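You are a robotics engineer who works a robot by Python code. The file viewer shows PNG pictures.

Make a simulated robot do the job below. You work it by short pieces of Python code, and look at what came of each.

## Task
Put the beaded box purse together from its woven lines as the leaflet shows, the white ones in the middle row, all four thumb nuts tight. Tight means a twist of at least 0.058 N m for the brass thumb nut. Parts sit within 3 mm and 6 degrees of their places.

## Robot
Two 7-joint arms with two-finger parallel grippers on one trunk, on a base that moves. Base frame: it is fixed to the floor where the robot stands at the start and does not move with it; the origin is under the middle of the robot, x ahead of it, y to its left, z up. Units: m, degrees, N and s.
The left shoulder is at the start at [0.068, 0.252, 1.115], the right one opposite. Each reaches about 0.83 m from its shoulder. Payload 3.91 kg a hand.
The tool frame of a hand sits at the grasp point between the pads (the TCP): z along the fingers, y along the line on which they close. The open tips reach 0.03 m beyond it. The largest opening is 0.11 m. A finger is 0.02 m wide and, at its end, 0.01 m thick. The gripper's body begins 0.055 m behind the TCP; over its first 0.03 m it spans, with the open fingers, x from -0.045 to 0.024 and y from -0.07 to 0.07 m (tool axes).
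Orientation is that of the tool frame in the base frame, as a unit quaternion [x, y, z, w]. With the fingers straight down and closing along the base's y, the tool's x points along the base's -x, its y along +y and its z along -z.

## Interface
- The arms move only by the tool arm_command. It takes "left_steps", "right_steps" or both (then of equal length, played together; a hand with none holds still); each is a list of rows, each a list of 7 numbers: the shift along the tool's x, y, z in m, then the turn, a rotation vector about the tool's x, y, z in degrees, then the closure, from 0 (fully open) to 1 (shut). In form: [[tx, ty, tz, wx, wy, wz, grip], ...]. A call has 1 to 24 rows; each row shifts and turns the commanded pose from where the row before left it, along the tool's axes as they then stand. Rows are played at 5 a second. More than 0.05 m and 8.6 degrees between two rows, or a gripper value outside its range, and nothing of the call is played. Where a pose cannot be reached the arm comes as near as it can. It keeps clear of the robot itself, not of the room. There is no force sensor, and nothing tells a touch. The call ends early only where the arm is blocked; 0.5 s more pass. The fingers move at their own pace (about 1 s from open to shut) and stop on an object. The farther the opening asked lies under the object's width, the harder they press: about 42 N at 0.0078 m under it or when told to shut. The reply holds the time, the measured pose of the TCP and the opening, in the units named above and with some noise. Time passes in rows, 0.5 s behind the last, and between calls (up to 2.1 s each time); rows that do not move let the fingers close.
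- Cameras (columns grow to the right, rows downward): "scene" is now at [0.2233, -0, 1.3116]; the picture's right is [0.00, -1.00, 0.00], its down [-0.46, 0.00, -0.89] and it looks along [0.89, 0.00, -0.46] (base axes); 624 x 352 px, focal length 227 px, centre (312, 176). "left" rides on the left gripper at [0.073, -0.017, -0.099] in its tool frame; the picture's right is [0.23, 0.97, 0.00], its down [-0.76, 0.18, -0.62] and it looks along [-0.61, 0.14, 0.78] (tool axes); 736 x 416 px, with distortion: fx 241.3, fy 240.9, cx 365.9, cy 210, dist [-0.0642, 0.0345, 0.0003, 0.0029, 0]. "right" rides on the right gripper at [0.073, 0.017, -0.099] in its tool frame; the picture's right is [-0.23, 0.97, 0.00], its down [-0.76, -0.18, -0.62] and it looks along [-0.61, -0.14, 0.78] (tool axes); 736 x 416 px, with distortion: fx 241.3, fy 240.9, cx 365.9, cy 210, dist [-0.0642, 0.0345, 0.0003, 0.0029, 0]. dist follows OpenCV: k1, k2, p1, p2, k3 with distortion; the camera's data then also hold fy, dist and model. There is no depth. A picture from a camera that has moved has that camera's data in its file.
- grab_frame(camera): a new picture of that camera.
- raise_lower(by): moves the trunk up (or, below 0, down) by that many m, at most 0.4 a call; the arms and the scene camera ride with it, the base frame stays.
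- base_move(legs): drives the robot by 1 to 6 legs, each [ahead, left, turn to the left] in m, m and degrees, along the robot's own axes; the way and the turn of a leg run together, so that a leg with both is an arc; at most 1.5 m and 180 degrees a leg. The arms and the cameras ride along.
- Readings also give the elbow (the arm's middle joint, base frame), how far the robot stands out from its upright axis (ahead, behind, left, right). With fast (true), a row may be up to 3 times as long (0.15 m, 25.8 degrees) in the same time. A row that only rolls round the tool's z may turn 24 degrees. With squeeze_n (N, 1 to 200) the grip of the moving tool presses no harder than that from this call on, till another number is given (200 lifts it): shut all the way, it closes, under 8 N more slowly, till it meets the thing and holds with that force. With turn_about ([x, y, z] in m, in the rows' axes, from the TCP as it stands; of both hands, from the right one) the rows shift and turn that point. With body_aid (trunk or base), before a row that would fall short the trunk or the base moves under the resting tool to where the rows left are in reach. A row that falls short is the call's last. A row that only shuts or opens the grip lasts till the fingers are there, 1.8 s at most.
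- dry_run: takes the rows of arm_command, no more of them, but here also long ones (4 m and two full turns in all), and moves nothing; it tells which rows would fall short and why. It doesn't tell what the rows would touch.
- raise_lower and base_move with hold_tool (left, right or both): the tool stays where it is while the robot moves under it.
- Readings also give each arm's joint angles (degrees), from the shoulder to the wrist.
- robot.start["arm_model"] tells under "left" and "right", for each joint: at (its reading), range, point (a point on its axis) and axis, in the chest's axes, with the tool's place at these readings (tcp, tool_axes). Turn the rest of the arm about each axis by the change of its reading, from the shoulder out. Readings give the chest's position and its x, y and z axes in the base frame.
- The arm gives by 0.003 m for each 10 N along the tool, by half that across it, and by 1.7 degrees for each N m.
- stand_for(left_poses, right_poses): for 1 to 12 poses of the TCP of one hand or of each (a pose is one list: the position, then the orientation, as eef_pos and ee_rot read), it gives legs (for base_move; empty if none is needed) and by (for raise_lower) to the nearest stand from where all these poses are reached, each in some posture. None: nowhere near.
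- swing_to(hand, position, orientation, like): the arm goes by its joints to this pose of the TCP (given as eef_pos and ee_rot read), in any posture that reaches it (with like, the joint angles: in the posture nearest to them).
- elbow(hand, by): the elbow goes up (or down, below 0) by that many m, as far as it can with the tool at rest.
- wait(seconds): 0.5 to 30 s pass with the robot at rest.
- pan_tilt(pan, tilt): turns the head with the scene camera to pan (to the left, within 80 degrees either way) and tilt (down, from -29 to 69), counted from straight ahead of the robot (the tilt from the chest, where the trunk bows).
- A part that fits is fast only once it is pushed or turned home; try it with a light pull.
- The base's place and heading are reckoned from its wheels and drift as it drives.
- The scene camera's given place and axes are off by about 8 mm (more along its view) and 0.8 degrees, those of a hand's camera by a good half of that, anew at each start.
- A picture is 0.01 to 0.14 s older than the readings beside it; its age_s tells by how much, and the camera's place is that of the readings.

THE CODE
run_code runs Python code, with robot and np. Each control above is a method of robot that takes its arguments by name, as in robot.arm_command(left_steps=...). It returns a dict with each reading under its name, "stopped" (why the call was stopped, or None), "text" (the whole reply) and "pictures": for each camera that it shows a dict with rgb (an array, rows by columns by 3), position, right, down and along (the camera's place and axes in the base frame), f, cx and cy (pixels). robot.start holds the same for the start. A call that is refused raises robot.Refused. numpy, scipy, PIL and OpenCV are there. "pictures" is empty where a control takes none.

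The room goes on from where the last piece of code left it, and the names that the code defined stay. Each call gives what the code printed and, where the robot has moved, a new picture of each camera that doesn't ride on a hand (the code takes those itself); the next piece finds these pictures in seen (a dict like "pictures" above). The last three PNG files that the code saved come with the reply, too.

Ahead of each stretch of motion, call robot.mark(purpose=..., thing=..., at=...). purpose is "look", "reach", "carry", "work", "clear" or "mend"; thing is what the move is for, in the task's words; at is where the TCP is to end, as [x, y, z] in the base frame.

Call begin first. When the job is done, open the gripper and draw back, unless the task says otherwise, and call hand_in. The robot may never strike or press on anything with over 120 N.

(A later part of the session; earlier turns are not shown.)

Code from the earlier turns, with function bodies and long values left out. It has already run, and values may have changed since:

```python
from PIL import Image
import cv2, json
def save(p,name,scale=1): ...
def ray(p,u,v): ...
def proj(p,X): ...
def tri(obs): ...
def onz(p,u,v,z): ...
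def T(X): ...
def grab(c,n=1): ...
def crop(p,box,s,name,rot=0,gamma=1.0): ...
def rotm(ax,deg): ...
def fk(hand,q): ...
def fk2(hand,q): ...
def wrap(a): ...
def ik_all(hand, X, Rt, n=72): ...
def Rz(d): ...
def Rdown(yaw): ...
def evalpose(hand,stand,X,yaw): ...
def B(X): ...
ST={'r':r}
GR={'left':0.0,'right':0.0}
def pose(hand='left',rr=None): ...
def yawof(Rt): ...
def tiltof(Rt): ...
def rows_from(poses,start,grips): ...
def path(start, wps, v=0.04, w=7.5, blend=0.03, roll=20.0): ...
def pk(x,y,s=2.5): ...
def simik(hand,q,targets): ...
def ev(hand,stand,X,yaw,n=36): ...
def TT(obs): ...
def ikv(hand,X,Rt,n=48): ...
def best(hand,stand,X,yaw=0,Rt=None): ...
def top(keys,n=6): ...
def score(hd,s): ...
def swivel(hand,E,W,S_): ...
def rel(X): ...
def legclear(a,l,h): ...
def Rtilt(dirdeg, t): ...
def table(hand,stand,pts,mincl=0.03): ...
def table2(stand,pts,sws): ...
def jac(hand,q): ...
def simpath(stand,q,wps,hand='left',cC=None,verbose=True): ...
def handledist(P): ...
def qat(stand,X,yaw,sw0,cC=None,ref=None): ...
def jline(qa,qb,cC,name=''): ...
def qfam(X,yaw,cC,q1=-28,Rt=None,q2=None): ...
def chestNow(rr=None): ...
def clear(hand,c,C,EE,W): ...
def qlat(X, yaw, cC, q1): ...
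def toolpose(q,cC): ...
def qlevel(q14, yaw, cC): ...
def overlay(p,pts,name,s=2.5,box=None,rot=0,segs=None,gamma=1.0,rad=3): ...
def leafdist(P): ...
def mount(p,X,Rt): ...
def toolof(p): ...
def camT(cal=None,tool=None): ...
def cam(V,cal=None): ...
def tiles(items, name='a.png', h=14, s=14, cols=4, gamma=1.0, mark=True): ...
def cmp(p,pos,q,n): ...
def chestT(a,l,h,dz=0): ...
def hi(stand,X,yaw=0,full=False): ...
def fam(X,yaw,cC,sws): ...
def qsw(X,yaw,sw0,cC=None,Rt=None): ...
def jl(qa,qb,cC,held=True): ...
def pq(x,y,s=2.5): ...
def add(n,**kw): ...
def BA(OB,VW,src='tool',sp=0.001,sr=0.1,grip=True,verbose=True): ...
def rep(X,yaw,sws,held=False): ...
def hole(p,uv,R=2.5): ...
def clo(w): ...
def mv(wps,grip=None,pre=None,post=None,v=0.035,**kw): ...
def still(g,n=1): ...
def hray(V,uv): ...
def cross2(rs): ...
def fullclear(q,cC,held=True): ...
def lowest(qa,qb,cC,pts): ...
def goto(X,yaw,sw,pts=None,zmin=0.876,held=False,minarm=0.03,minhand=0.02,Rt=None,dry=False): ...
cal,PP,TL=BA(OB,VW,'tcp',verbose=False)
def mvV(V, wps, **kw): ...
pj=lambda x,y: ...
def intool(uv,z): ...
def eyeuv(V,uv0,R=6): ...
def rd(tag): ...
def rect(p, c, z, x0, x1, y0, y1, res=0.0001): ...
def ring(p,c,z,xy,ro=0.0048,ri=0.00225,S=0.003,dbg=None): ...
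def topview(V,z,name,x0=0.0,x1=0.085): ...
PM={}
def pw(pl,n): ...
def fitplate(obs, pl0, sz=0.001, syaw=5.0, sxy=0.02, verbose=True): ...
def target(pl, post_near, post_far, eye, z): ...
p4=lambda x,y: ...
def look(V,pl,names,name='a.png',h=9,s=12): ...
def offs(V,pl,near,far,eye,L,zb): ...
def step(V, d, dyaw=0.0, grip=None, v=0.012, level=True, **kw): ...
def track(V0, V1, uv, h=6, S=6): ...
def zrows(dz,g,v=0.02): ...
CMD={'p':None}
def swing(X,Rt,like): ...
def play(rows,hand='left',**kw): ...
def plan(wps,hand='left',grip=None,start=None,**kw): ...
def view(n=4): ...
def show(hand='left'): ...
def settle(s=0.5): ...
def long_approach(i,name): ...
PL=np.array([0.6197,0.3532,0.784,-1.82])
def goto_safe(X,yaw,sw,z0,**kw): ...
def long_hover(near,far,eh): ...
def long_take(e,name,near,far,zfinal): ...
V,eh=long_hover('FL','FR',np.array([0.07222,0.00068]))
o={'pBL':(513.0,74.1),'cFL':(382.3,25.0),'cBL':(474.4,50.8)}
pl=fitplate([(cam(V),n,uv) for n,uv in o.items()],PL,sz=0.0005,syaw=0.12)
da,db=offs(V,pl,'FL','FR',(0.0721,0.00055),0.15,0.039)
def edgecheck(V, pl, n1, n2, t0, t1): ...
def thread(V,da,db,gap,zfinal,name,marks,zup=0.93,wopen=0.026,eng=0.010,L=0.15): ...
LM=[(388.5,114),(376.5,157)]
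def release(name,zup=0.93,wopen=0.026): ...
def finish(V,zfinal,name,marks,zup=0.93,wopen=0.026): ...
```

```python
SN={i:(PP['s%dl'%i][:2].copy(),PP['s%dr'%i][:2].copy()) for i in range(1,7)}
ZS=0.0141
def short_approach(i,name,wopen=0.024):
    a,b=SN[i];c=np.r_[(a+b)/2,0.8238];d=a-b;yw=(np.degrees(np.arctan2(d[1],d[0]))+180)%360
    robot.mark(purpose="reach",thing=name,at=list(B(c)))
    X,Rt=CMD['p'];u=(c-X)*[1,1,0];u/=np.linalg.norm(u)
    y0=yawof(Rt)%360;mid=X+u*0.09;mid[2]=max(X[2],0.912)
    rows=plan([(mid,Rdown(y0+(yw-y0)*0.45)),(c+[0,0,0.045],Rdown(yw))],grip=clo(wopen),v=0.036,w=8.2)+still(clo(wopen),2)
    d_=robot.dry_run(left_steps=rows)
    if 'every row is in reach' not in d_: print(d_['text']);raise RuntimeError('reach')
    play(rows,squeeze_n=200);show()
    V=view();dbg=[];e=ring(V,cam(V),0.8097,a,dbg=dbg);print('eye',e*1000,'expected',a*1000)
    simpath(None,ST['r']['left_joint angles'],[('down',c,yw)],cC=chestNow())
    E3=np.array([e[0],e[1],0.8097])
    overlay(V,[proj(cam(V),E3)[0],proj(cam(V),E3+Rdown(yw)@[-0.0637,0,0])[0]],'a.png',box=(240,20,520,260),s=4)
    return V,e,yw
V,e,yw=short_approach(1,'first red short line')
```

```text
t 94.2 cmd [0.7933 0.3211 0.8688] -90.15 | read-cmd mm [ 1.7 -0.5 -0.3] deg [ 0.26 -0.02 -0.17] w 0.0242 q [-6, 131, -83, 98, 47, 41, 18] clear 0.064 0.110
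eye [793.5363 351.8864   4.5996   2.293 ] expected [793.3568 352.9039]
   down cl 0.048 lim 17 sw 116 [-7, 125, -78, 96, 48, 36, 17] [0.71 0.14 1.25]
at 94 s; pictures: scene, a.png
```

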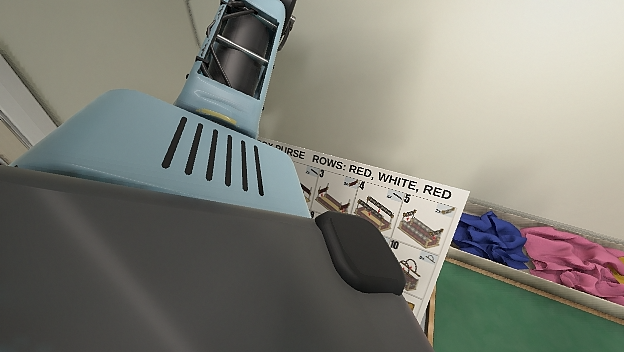

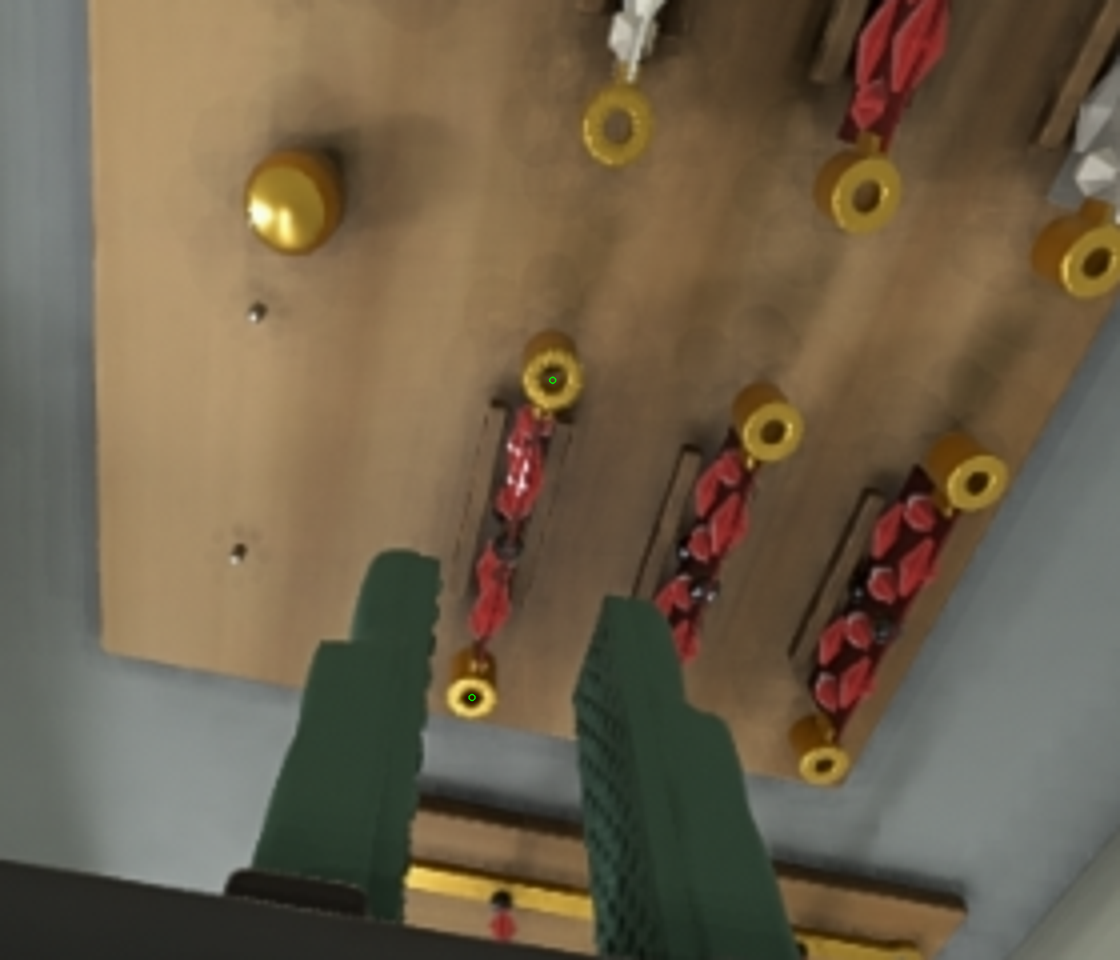

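```python
def short_take(e,yw,name,near,far,zfinal):
    c=np.array([e[0],e[1],0.8238])-Rdown(yw)@[0.032,0.0004,0]
    play(plan([(c,Rdown(yw))],v=0.018)+still(GR['left']),squeeze_n=200)
    play(still(1.0),squeeze_n=20);show()
    if not 0.004<ST['r']['left_width']<0.009: raise RuntimeError('width')
    V=view();eh=ring(V,camT(),ZS,(0.032,0.0004));print('in hand',eh*1000)
    Xt,y2=target(PL,near,far,(eh[0],0.0005),0.900)
    robot.mark(purpose="carry",thing=name+", onto its two posts",at=list(B([Xt[0],Xt[1],zfinal])))
    u=(Xt-c)*[1,1,0];u/=np.linalg.norm(u)
    wps=[(c+[0,0,0.04],Rdown(yw)),(c+u*0.05+[0,0,0.094],Rdown(yw+(y2-yw)*0.25)),(Xt+[0,0,0.017],Rdown(y2))]
    rows=plan(wps,v=0.036,w=8.2,blend=0.02);rows+=[[0,0,0.01,0,0,0,1.0],[0,0,0.007,0,0,0,1.0]]+still(1.0,2)
    d_=robot.dry_run(left_steps=rows)
    if 'every row is in reach' not in d_: print(d_['text']);raise RuntimeError('reach')
    play(rows);show()
    V=view();dbg=[];eh=ring(V,camT(),ZS,eh[:2],dbg=dbg);print('in hand',eh*1000)
    simpath(None,ST['r']['left_joint angles'],[('down',[Xt[0],Xt[1],zfinal],y2)],cC=chestNow())
    overlay(V,[proj(cam(V),pw(PL,n))[0] for n in PM],'b.png',box=(60,0,736,330),s=2.7)
    return V,eh
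V,eh=short_take(e,yw,'first red short line','BR','FR',0.8235)
look(V,PL,['pBR','fBR','cBR','pBL','pFL','cBL','cFL'])
```

```text
t 96.9 cmd [0.7931 0.3199 0.8238] -90.15 | read-cmd mm [ 1.4 -1.6 -0.1] deg [ 0.26 -0.02 -0.17] w 0.0064 q [-6, 126, -78, 96, 47, 35, 17] clear 0.047 0.110
in hand [33.2281  0.4684  4.7549  2.2645]
t 100.6 cmd [0.6161 0.2788 0.9   ] 178.18 | read-cmd mm [-0.5 -0.2  1. ] deg [-0.05  0.22  0.11] w 0.0064 q [16, 144, -102, 134, 56, 23, -105] clear 0.084 0.050
in hand [33.2695  0.6127  4.5865  2.2507]
   down cl 0.062 lim 5 sw 94 [38, 133, -107, 131, 64, 4, -116] [0.61 0.24 1.32]
at 101 s; pictures: scene, b.png, a.png
```

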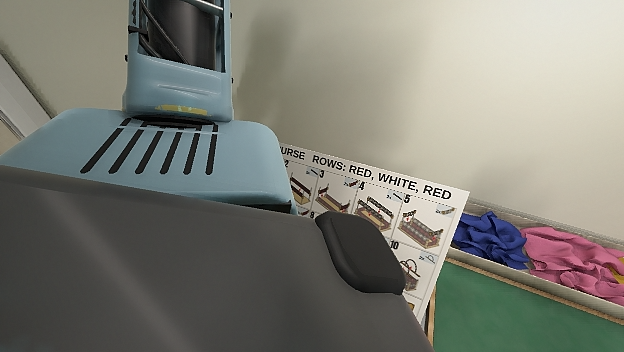

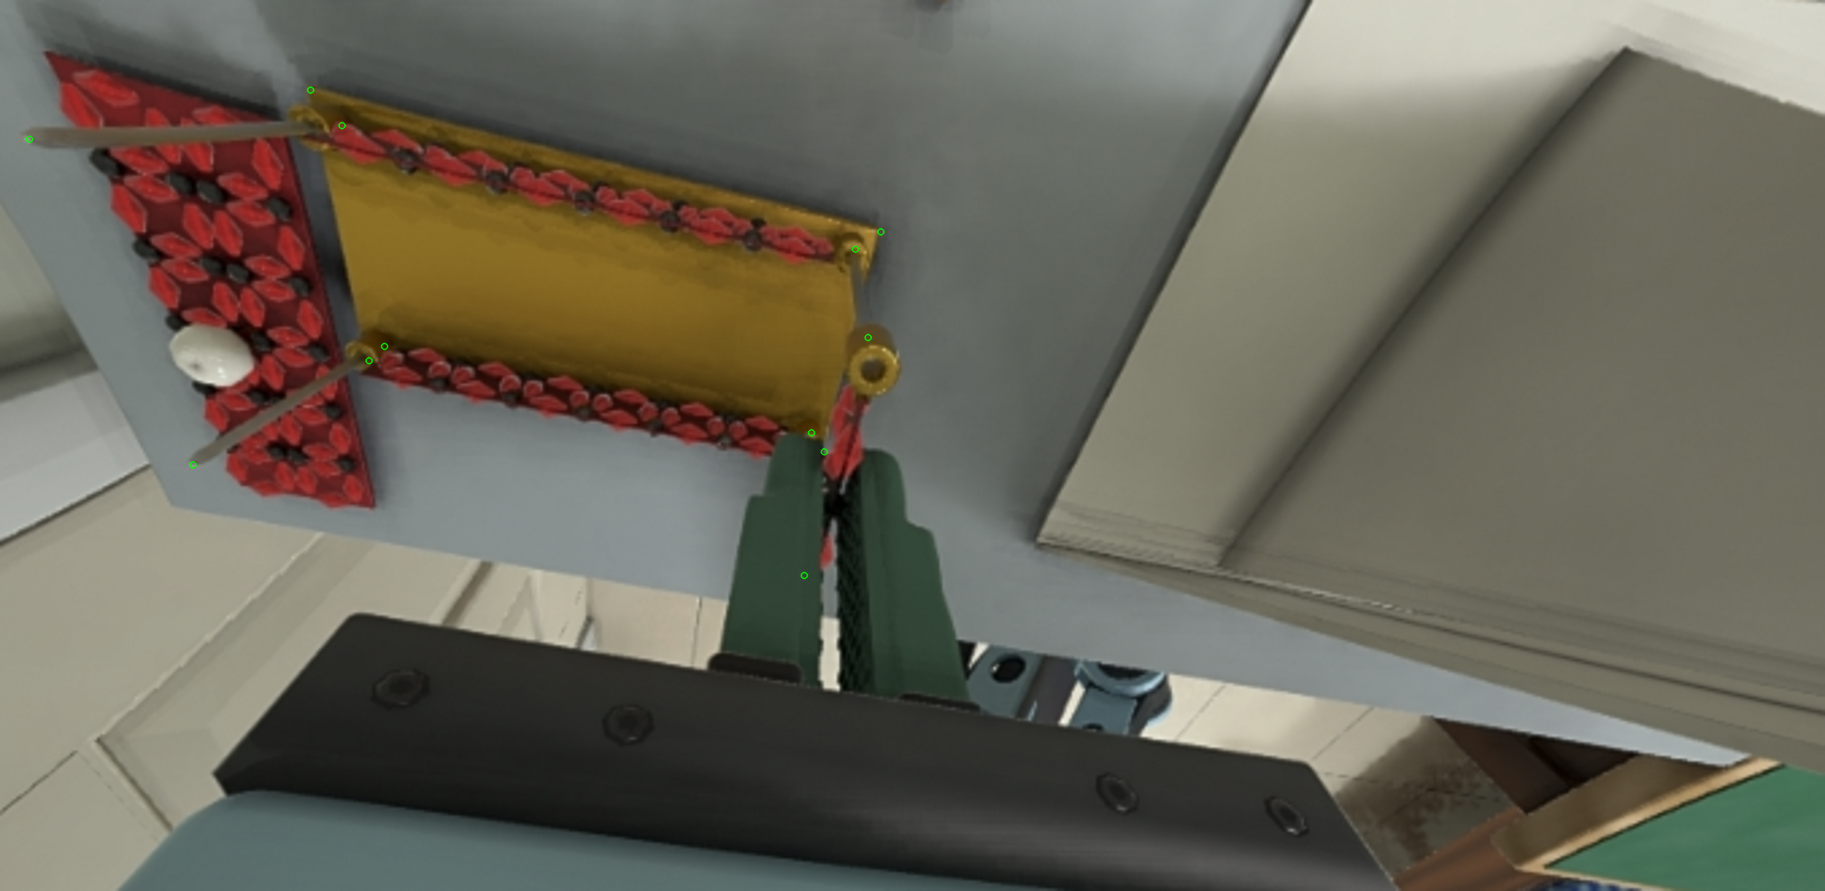

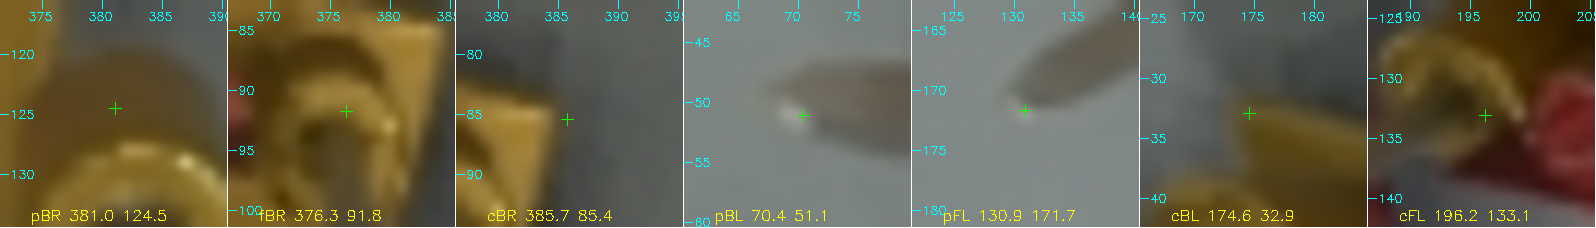

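```python
o={'pBL':(69.0,50.5),'pFL':(130.5,171.2),'cBR':(384.6,84.6),'cBL':(173.5,32.6)}
pl=fitplate([(cam(V),n,uv) for n,uv in o.items()],PL,sz=0.0007,syaw=0.15)
da,db=offs(V,pl,'BR','FR',eh[:2],0.064,0.0268)
look(V,pl,['pBR','fBR','cBR','pBL','pFL','cBL','cFL'],'d.png')
SM=[(383,136.5),(374,160)]
if np.abs(np.r_[da[:2],db[:2]]).max()<0.0015:
    V3=thread(V,da,db,da[2],0.8245,'first red short line',SM,zup=0.905,L=0.064)
```

```text
plate [ 0.6198  0.354   0.7835 -1.6987] sd [0.13 0.22 0.24 0.08] {'pBL': [0.0, -0.0], 'pFL': [-0.2, -0.0], 'cBR': [0.1, 0.1], 'cBL': [0.1, 0.0]}
post - eye (tool mm): near [ 0.2  -1.03  6.19] far [ 0.2  -0.9   6.19] tilt [0. 0.]
t 102.2 cmd [0.6163 0.2797 0.8838] 178.30 | read-cmd mm [ 0.2  0.3 -0.2] deg [ 0.03 -0.11 -0.12] w 0.0064 q [20, 142, -103, 133, 58, 19, -107] clear 0.080 0.047
marks moved [array([0.12, 0.  ]), array([0.  , 0.12])]
t 103.4 cmd [0.6163 0.2797 0.8245] 178.30 | read-cmd mm [ 1.7 -0.4  5.3] deg [ 0.13 -0.56 -0.01] w 0.0065 q [38, 134, -107, 131, 62, 4, -114] clear 0.064 0.038
marks moved [array([0.62, 3.38]), array([-0.12,  3.5 ])]
Traceback (most recent call last):
  File "code86", line 8, in <module>
    V3=thread(V,da,db,da[2],0.8245,'first red short line',SM,zup=0.905,L=0.064)
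  File "code82", line 9, in thread
    return finish(V,zfinal,name,marks,zup,wopen)
  File "code83", line 12, in finish
    if min(np.linalg.norm(s) for s in sh)>1.5: raise RuntimeError('part shifted in the hand')
                                               ^^^^^^^^^^^^^^^^^^^^^^^^^^^^^^^^^^^^^^^^^^^^^^
RuntimeError: part shifted in the hand
at 103 s; pictures: scene, d.png, a.png, c.png
```

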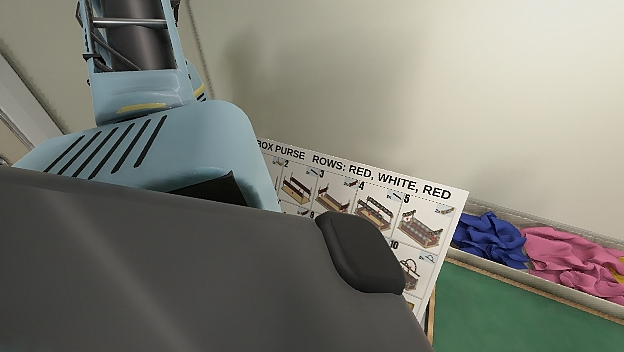

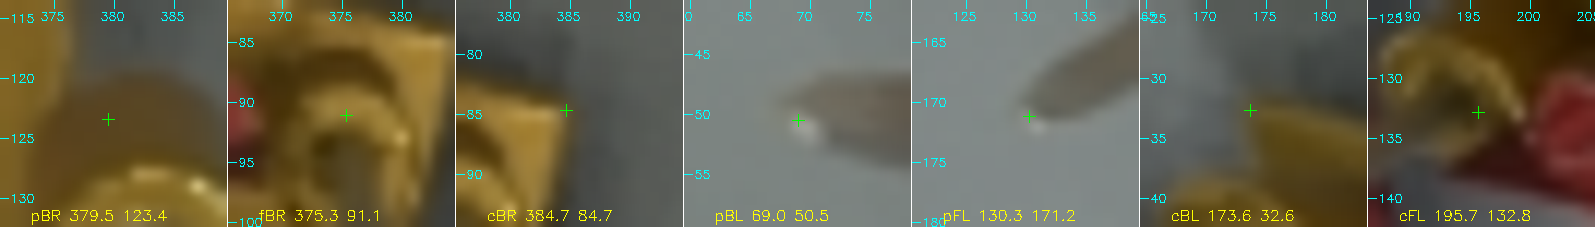

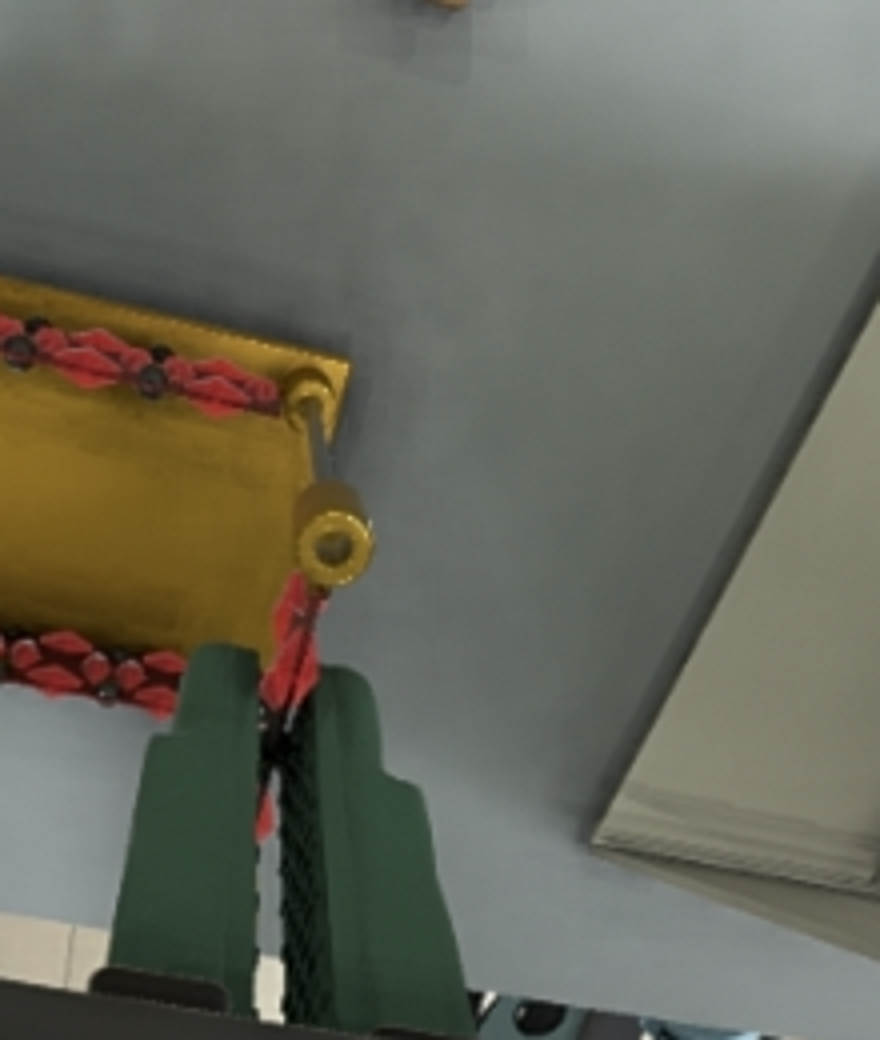

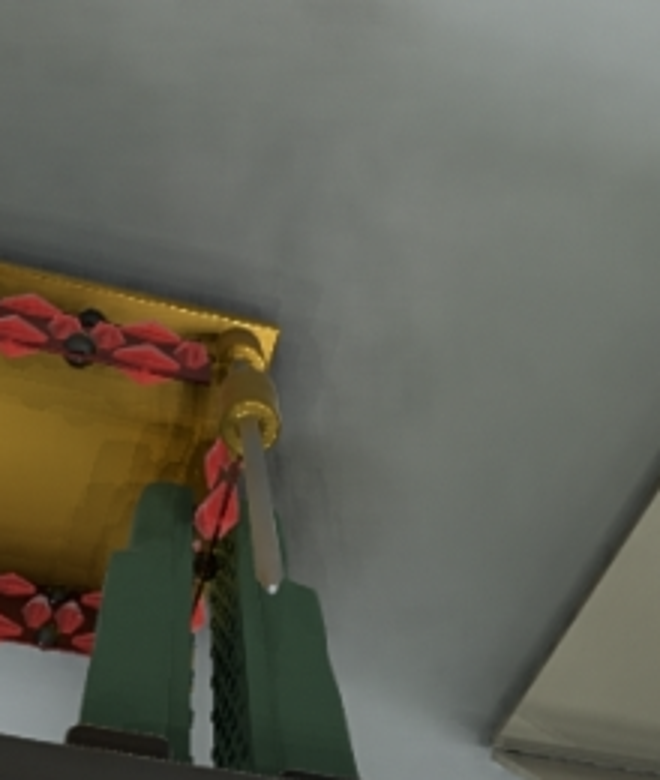

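```python
Va=view(4);crop(Va,(345,90,415,200),12,'a.png',gamma=0.8)
robot.mark(purpose="mend",thing="first red short line, caught above its place",at=list(B(CMD['p'][0])))
play([[0,0,-0.007,0,0,0,1.0]]+still(1.0));show()
Vb=view(4);crop(Vb,(345,90,415,200),12,'b.png',gamma=0.8)
print([np.round(np.subtract(track(V,Vb,uv,h=3,S=5)[0],uv),2) for uv in SM])
crop(V,(345,90,415,200),12,'c.png',gamma=0.8)
```

```text
t 104.3 cmd [0.6163 0.2797 0.8315] 178.30 | read-cmd mm [-0.8 -1.8 -1.3] deg [ 0.03 -0.11 -0.01] w 0.0064 q [35, 134, -106, 131, 62, 5, -113] clear 0.064 0.038
[array([1.5 , 3.25]), array([0. , 3.5])]
at 104 s; pictures: scene, a.png, b.png, c.png
```

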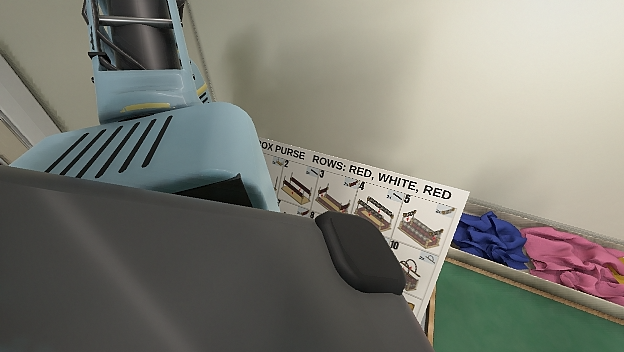

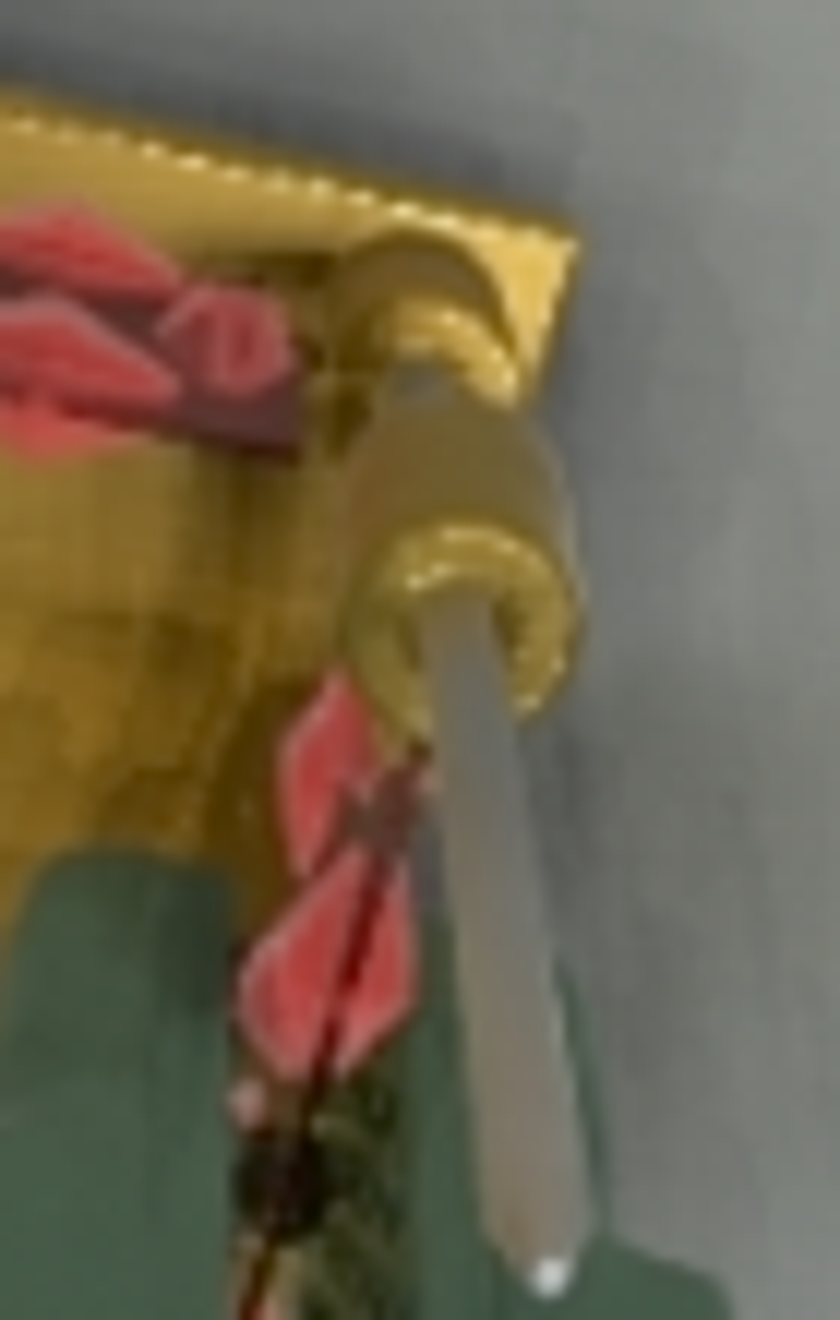

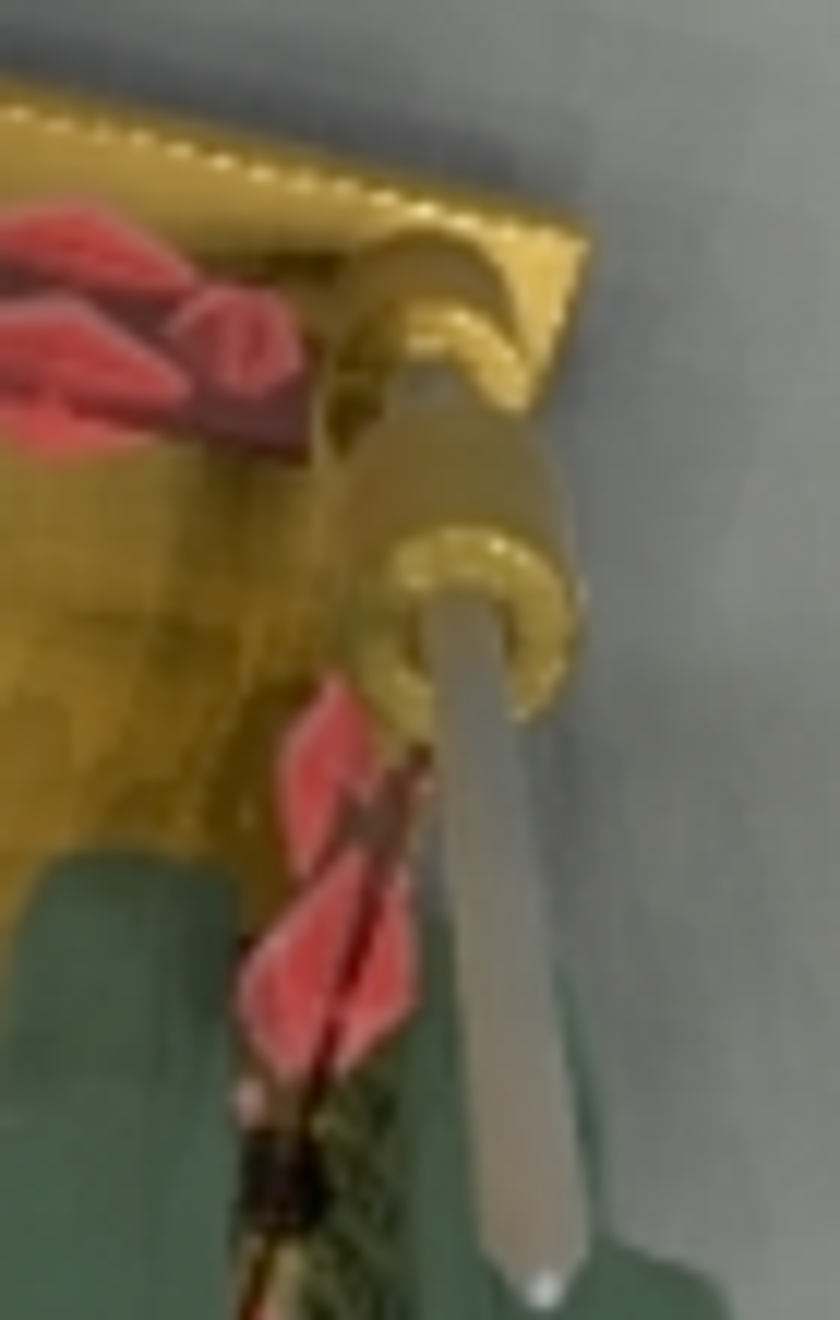

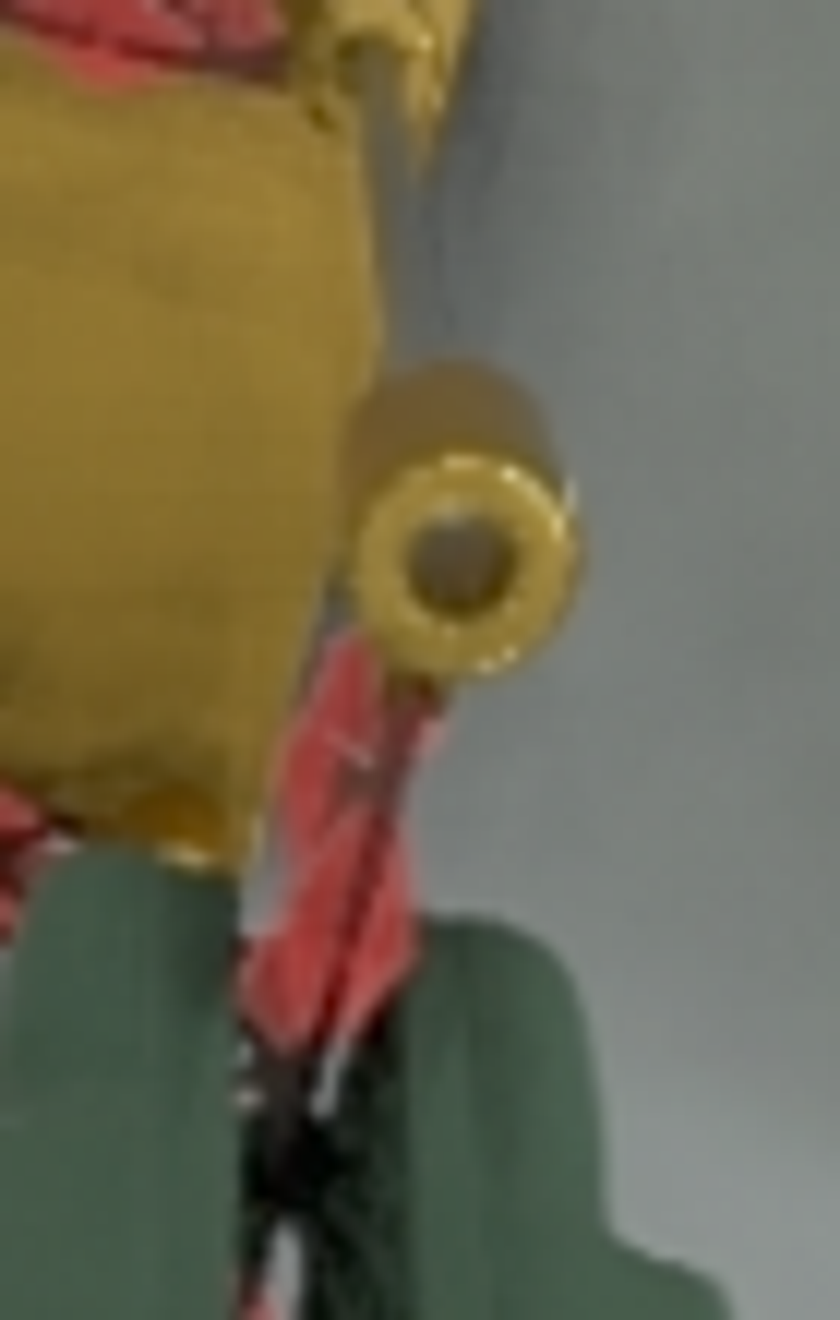

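```python
import inspect
show()
Vn=view(4)
crop(Vn,(0,0,736,416),2,'a.png')
crop(Vn,(300,60,480,240),6,'b.png')
print(PM, SM, LM)
```

```text
t 104.3 cmd [0.6163 0.2797 0.8315] 178.30 | read-cmd mm [-0.8 -1.8 -1.3] deg [ 0.03 -0.11 -0.01] w 0.0064 q [35, 134, -106, 131, 62, 5, -113] clear 0.064 0.038
{'pBL': array([0.032 , 0.075 , 0.0835]), 'fBL': array([0.032, 0.075, 0.   ]), 'cBL': array([0.0385, 0.0813, 0.    ]), 'pBR': array([ 0.032 , -0.075 ,  0.0835]), 'fBR': array([ 0.032, -0.075,  0.   ]), 'cBR': array([ 0.0385, -0.0813,  0.    ]), 'pFL': array([-0.032 ,  0.075 ,  0.0835]), 'fFL': array([-0.032,  0.075,  0.   ]), 'cFL': array([-0.0385,  0.0813,  0.    ]), 'pFR': array([-0.032 , -0.075 ,  0.0835]), 'fFR': array([-0.032, -0.075,  0.   ]), 'cFR': array([-0.0385, -0.0813,  0.    ])} [(383, 136.5), (374, 160)] [(388.5, 114), (376.5, 157)]
at 104 s; pictures: a.png, b.png
```

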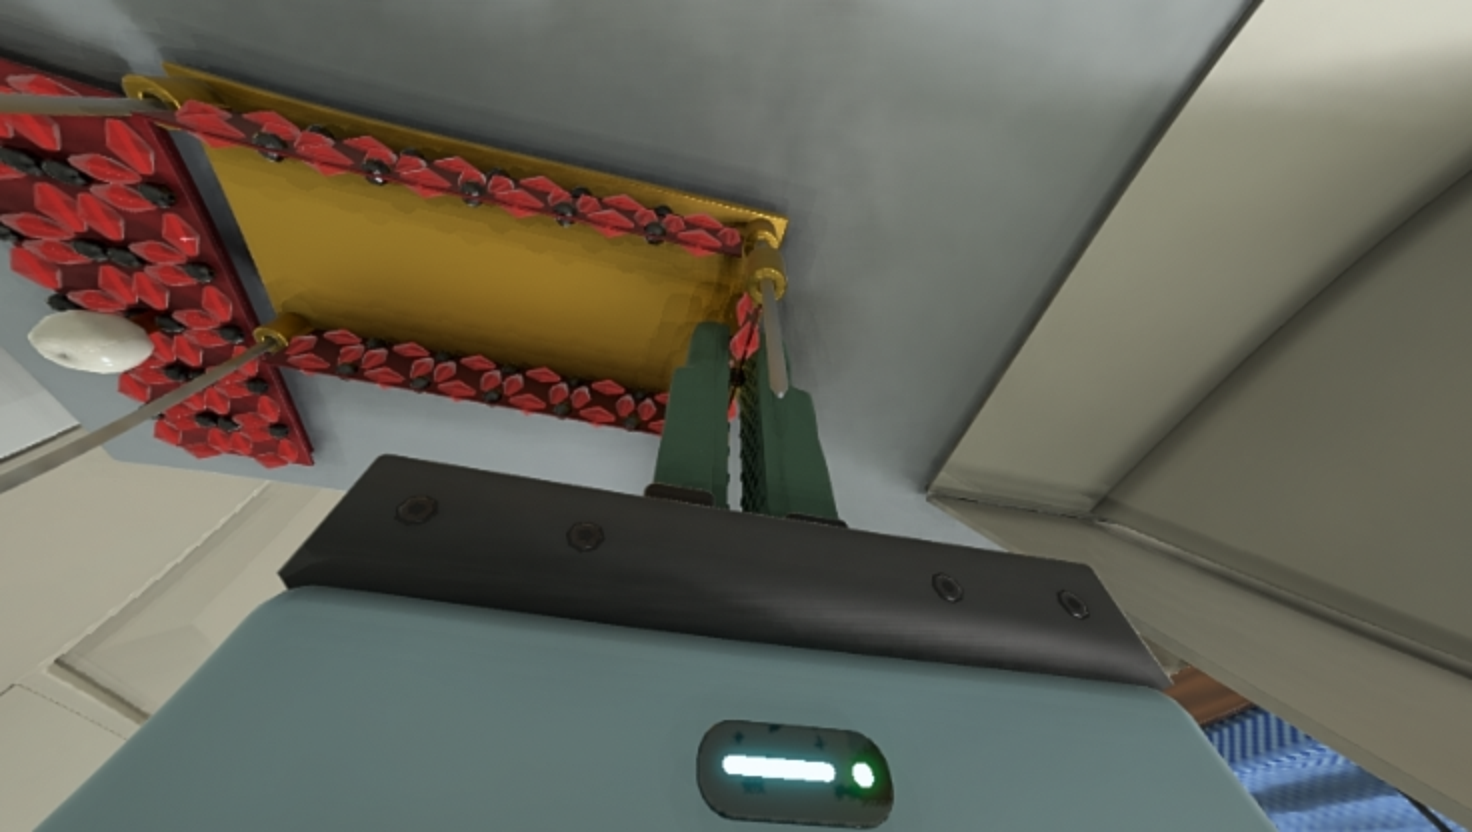

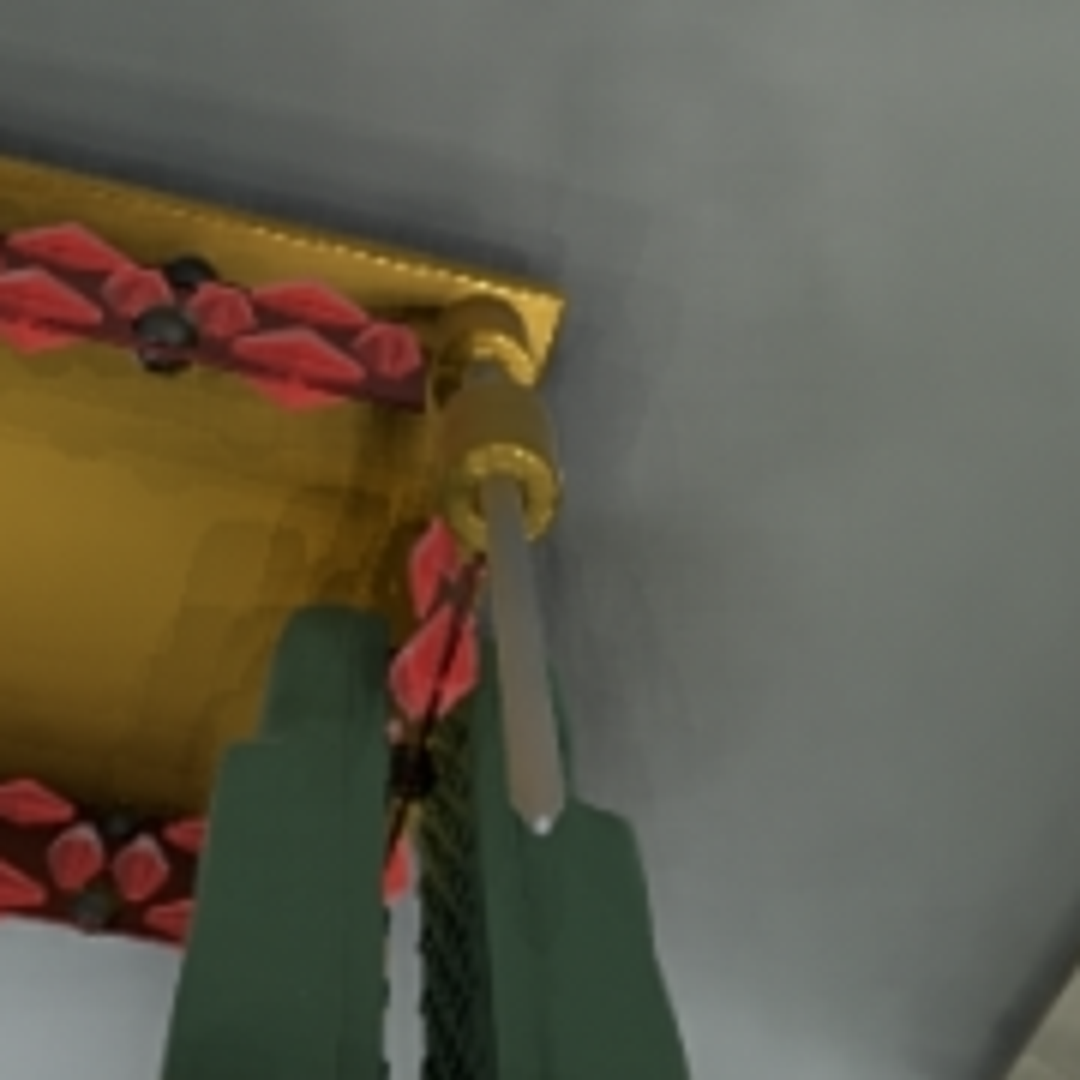

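```python
Vn=view(8)
c=cam(Vn)
ims=[]
for nm in ['pBR','pFL']:
    row=[]
    for z in [0.797,0.809,0.8205]:
        P=pw(PL,nm)
        im,xs,ys=rect(Vn,c,z,P[0]-0.015,P[0]+0.015,P[1]-0.015,P[1]+0.015,res=0.00006)
        im=(255*(im/255.)**0.7).astype(np.uint8).copy()
        cc=(250,250)
        cv2.circle(im,cc,int(0.0015/0.00006),(0,255,0),1);cv2.circle(im,cc,int(0.005/0.00006),(0,255,255),1)
        cv2.putText(im,nm+' z=%.4f'%z,(5,15),0,0.5,(255,255,255),1)
        row.append(im)
    ims.append(np.hstack(row))
Image.fromarray(np.vstack(ims)).save('a.png')
print(ring(Vn,c,0.797,pw(PL,'pFL')[:2])*1000, pw(PL,'pFL')*1000)
print(ring(Vn,c,0.8205,pw(PL,'pBR')[:2])*1000, pw(PL,'pBR')*1000)
look(Vn,PL,['pBR','cBR','cBL','fBR'],'b.png')
```

```text
[590.6538 428.9714   4.8467   1.7601] [590.0981 429.1785 867.5   ]
[647.782  277.9357   4.536    2.433 ] [649.3019 277.2215 867.5   ]
at 104 s; pictures: a.png, b.png
```

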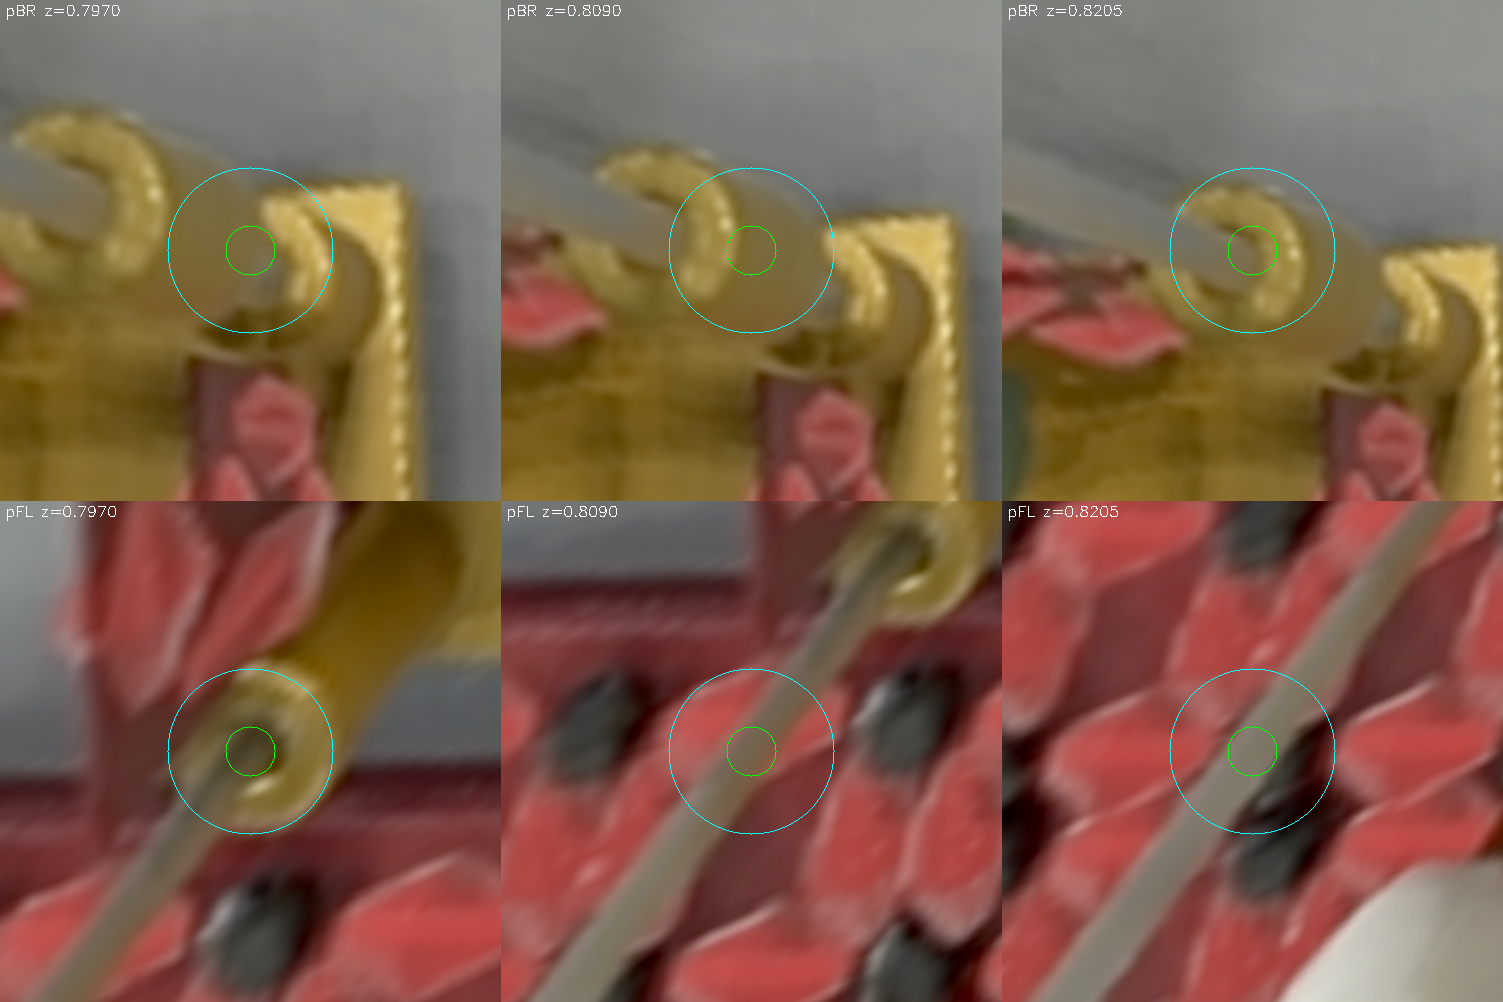

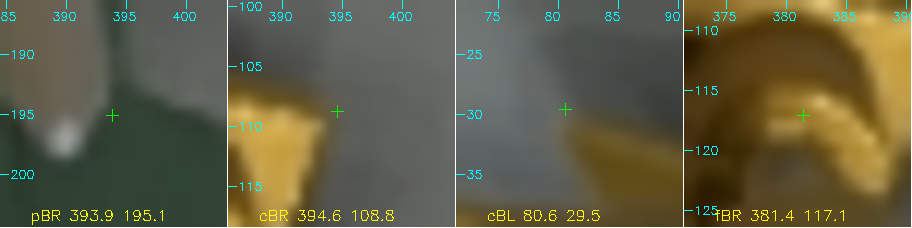

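```python
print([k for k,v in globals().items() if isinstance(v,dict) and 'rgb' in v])
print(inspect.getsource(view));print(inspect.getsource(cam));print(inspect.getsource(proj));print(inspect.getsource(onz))
for k,v in list(globals().items()):
    if isinstance(v,dict) and 'rgb' in v and 'tool' in v: print(k,v['tool'][0].round(4),round(yawof(v['tool'][1]),1))
```

```text
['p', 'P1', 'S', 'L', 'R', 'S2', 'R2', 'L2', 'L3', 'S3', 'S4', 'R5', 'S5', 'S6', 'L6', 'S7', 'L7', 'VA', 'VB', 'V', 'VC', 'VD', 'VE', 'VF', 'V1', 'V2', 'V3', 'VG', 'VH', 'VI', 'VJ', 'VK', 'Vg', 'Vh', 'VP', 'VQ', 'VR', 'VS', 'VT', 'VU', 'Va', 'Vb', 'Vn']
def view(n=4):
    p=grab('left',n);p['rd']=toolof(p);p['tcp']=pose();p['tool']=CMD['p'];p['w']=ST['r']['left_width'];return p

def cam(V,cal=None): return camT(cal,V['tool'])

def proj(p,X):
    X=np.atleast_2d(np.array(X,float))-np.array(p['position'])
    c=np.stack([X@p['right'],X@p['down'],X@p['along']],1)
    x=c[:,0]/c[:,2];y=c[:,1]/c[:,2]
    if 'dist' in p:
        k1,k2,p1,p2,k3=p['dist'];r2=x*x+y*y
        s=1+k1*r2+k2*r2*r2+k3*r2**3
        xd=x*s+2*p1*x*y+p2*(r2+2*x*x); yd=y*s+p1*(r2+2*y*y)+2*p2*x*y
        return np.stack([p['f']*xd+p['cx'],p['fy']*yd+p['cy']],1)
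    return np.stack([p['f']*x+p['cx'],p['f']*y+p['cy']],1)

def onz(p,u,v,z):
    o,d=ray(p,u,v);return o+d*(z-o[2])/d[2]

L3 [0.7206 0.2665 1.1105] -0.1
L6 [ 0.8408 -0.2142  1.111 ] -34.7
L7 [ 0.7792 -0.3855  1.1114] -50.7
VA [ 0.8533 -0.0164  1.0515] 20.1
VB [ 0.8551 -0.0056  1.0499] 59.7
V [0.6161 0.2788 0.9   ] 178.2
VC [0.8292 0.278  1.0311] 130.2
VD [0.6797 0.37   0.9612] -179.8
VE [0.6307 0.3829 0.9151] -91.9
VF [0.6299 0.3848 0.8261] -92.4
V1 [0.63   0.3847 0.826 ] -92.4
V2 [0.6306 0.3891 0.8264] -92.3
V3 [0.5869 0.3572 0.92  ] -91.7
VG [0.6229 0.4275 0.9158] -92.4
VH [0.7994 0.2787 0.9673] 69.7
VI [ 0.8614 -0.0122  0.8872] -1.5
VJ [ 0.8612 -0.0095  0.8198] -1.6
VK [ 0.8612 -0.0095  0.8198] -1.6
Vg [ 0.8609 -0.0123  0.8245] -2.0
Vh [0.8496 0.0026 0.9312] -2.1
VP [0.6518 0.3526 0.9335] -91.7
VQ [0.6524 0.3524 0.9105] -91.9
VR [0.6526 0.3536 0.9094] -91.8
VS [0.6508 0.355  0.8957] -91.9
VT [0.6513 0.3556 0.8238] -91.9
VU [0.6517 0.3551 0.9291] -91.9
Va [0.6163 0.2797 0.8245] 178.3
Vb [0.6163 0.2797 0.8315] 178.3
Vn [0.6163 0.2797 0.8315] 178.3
at 104 s; pictures: none, as the robot has not moved
```

```python
ims=[]
for p_ in [V,Va,Vn]:
    a=(255*(p_['rgb']/255.)**0.75).astype(np.uint8)
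    ims.append(np.array(Image.fromarray(a).crop((350,100,410,230)).resize((480,1040),Image.BICUBIC)))
Image.fromarray(np.hstack(ims)).save('a.png')
print(Va['rd'],Va['tcp'])
```

```text
(array([0.6172, 0.2802, 0.8312]), array([[ 0.9995, -0.0294,  0.0099],
       [-0.0295, -0.9996,  0.0035],
       [ 0.0098, -0.0038, -0.9999]])) (array([0.618 , 0.2793, 0.8298]), array([[ 0.9995, -0.0299,  0.0098],
       [-0.0299, -0.9996,  0.0022],
       [ 0.0097, -0.0025, -1.    ]]))
at 104 s; pictures: a.png
```

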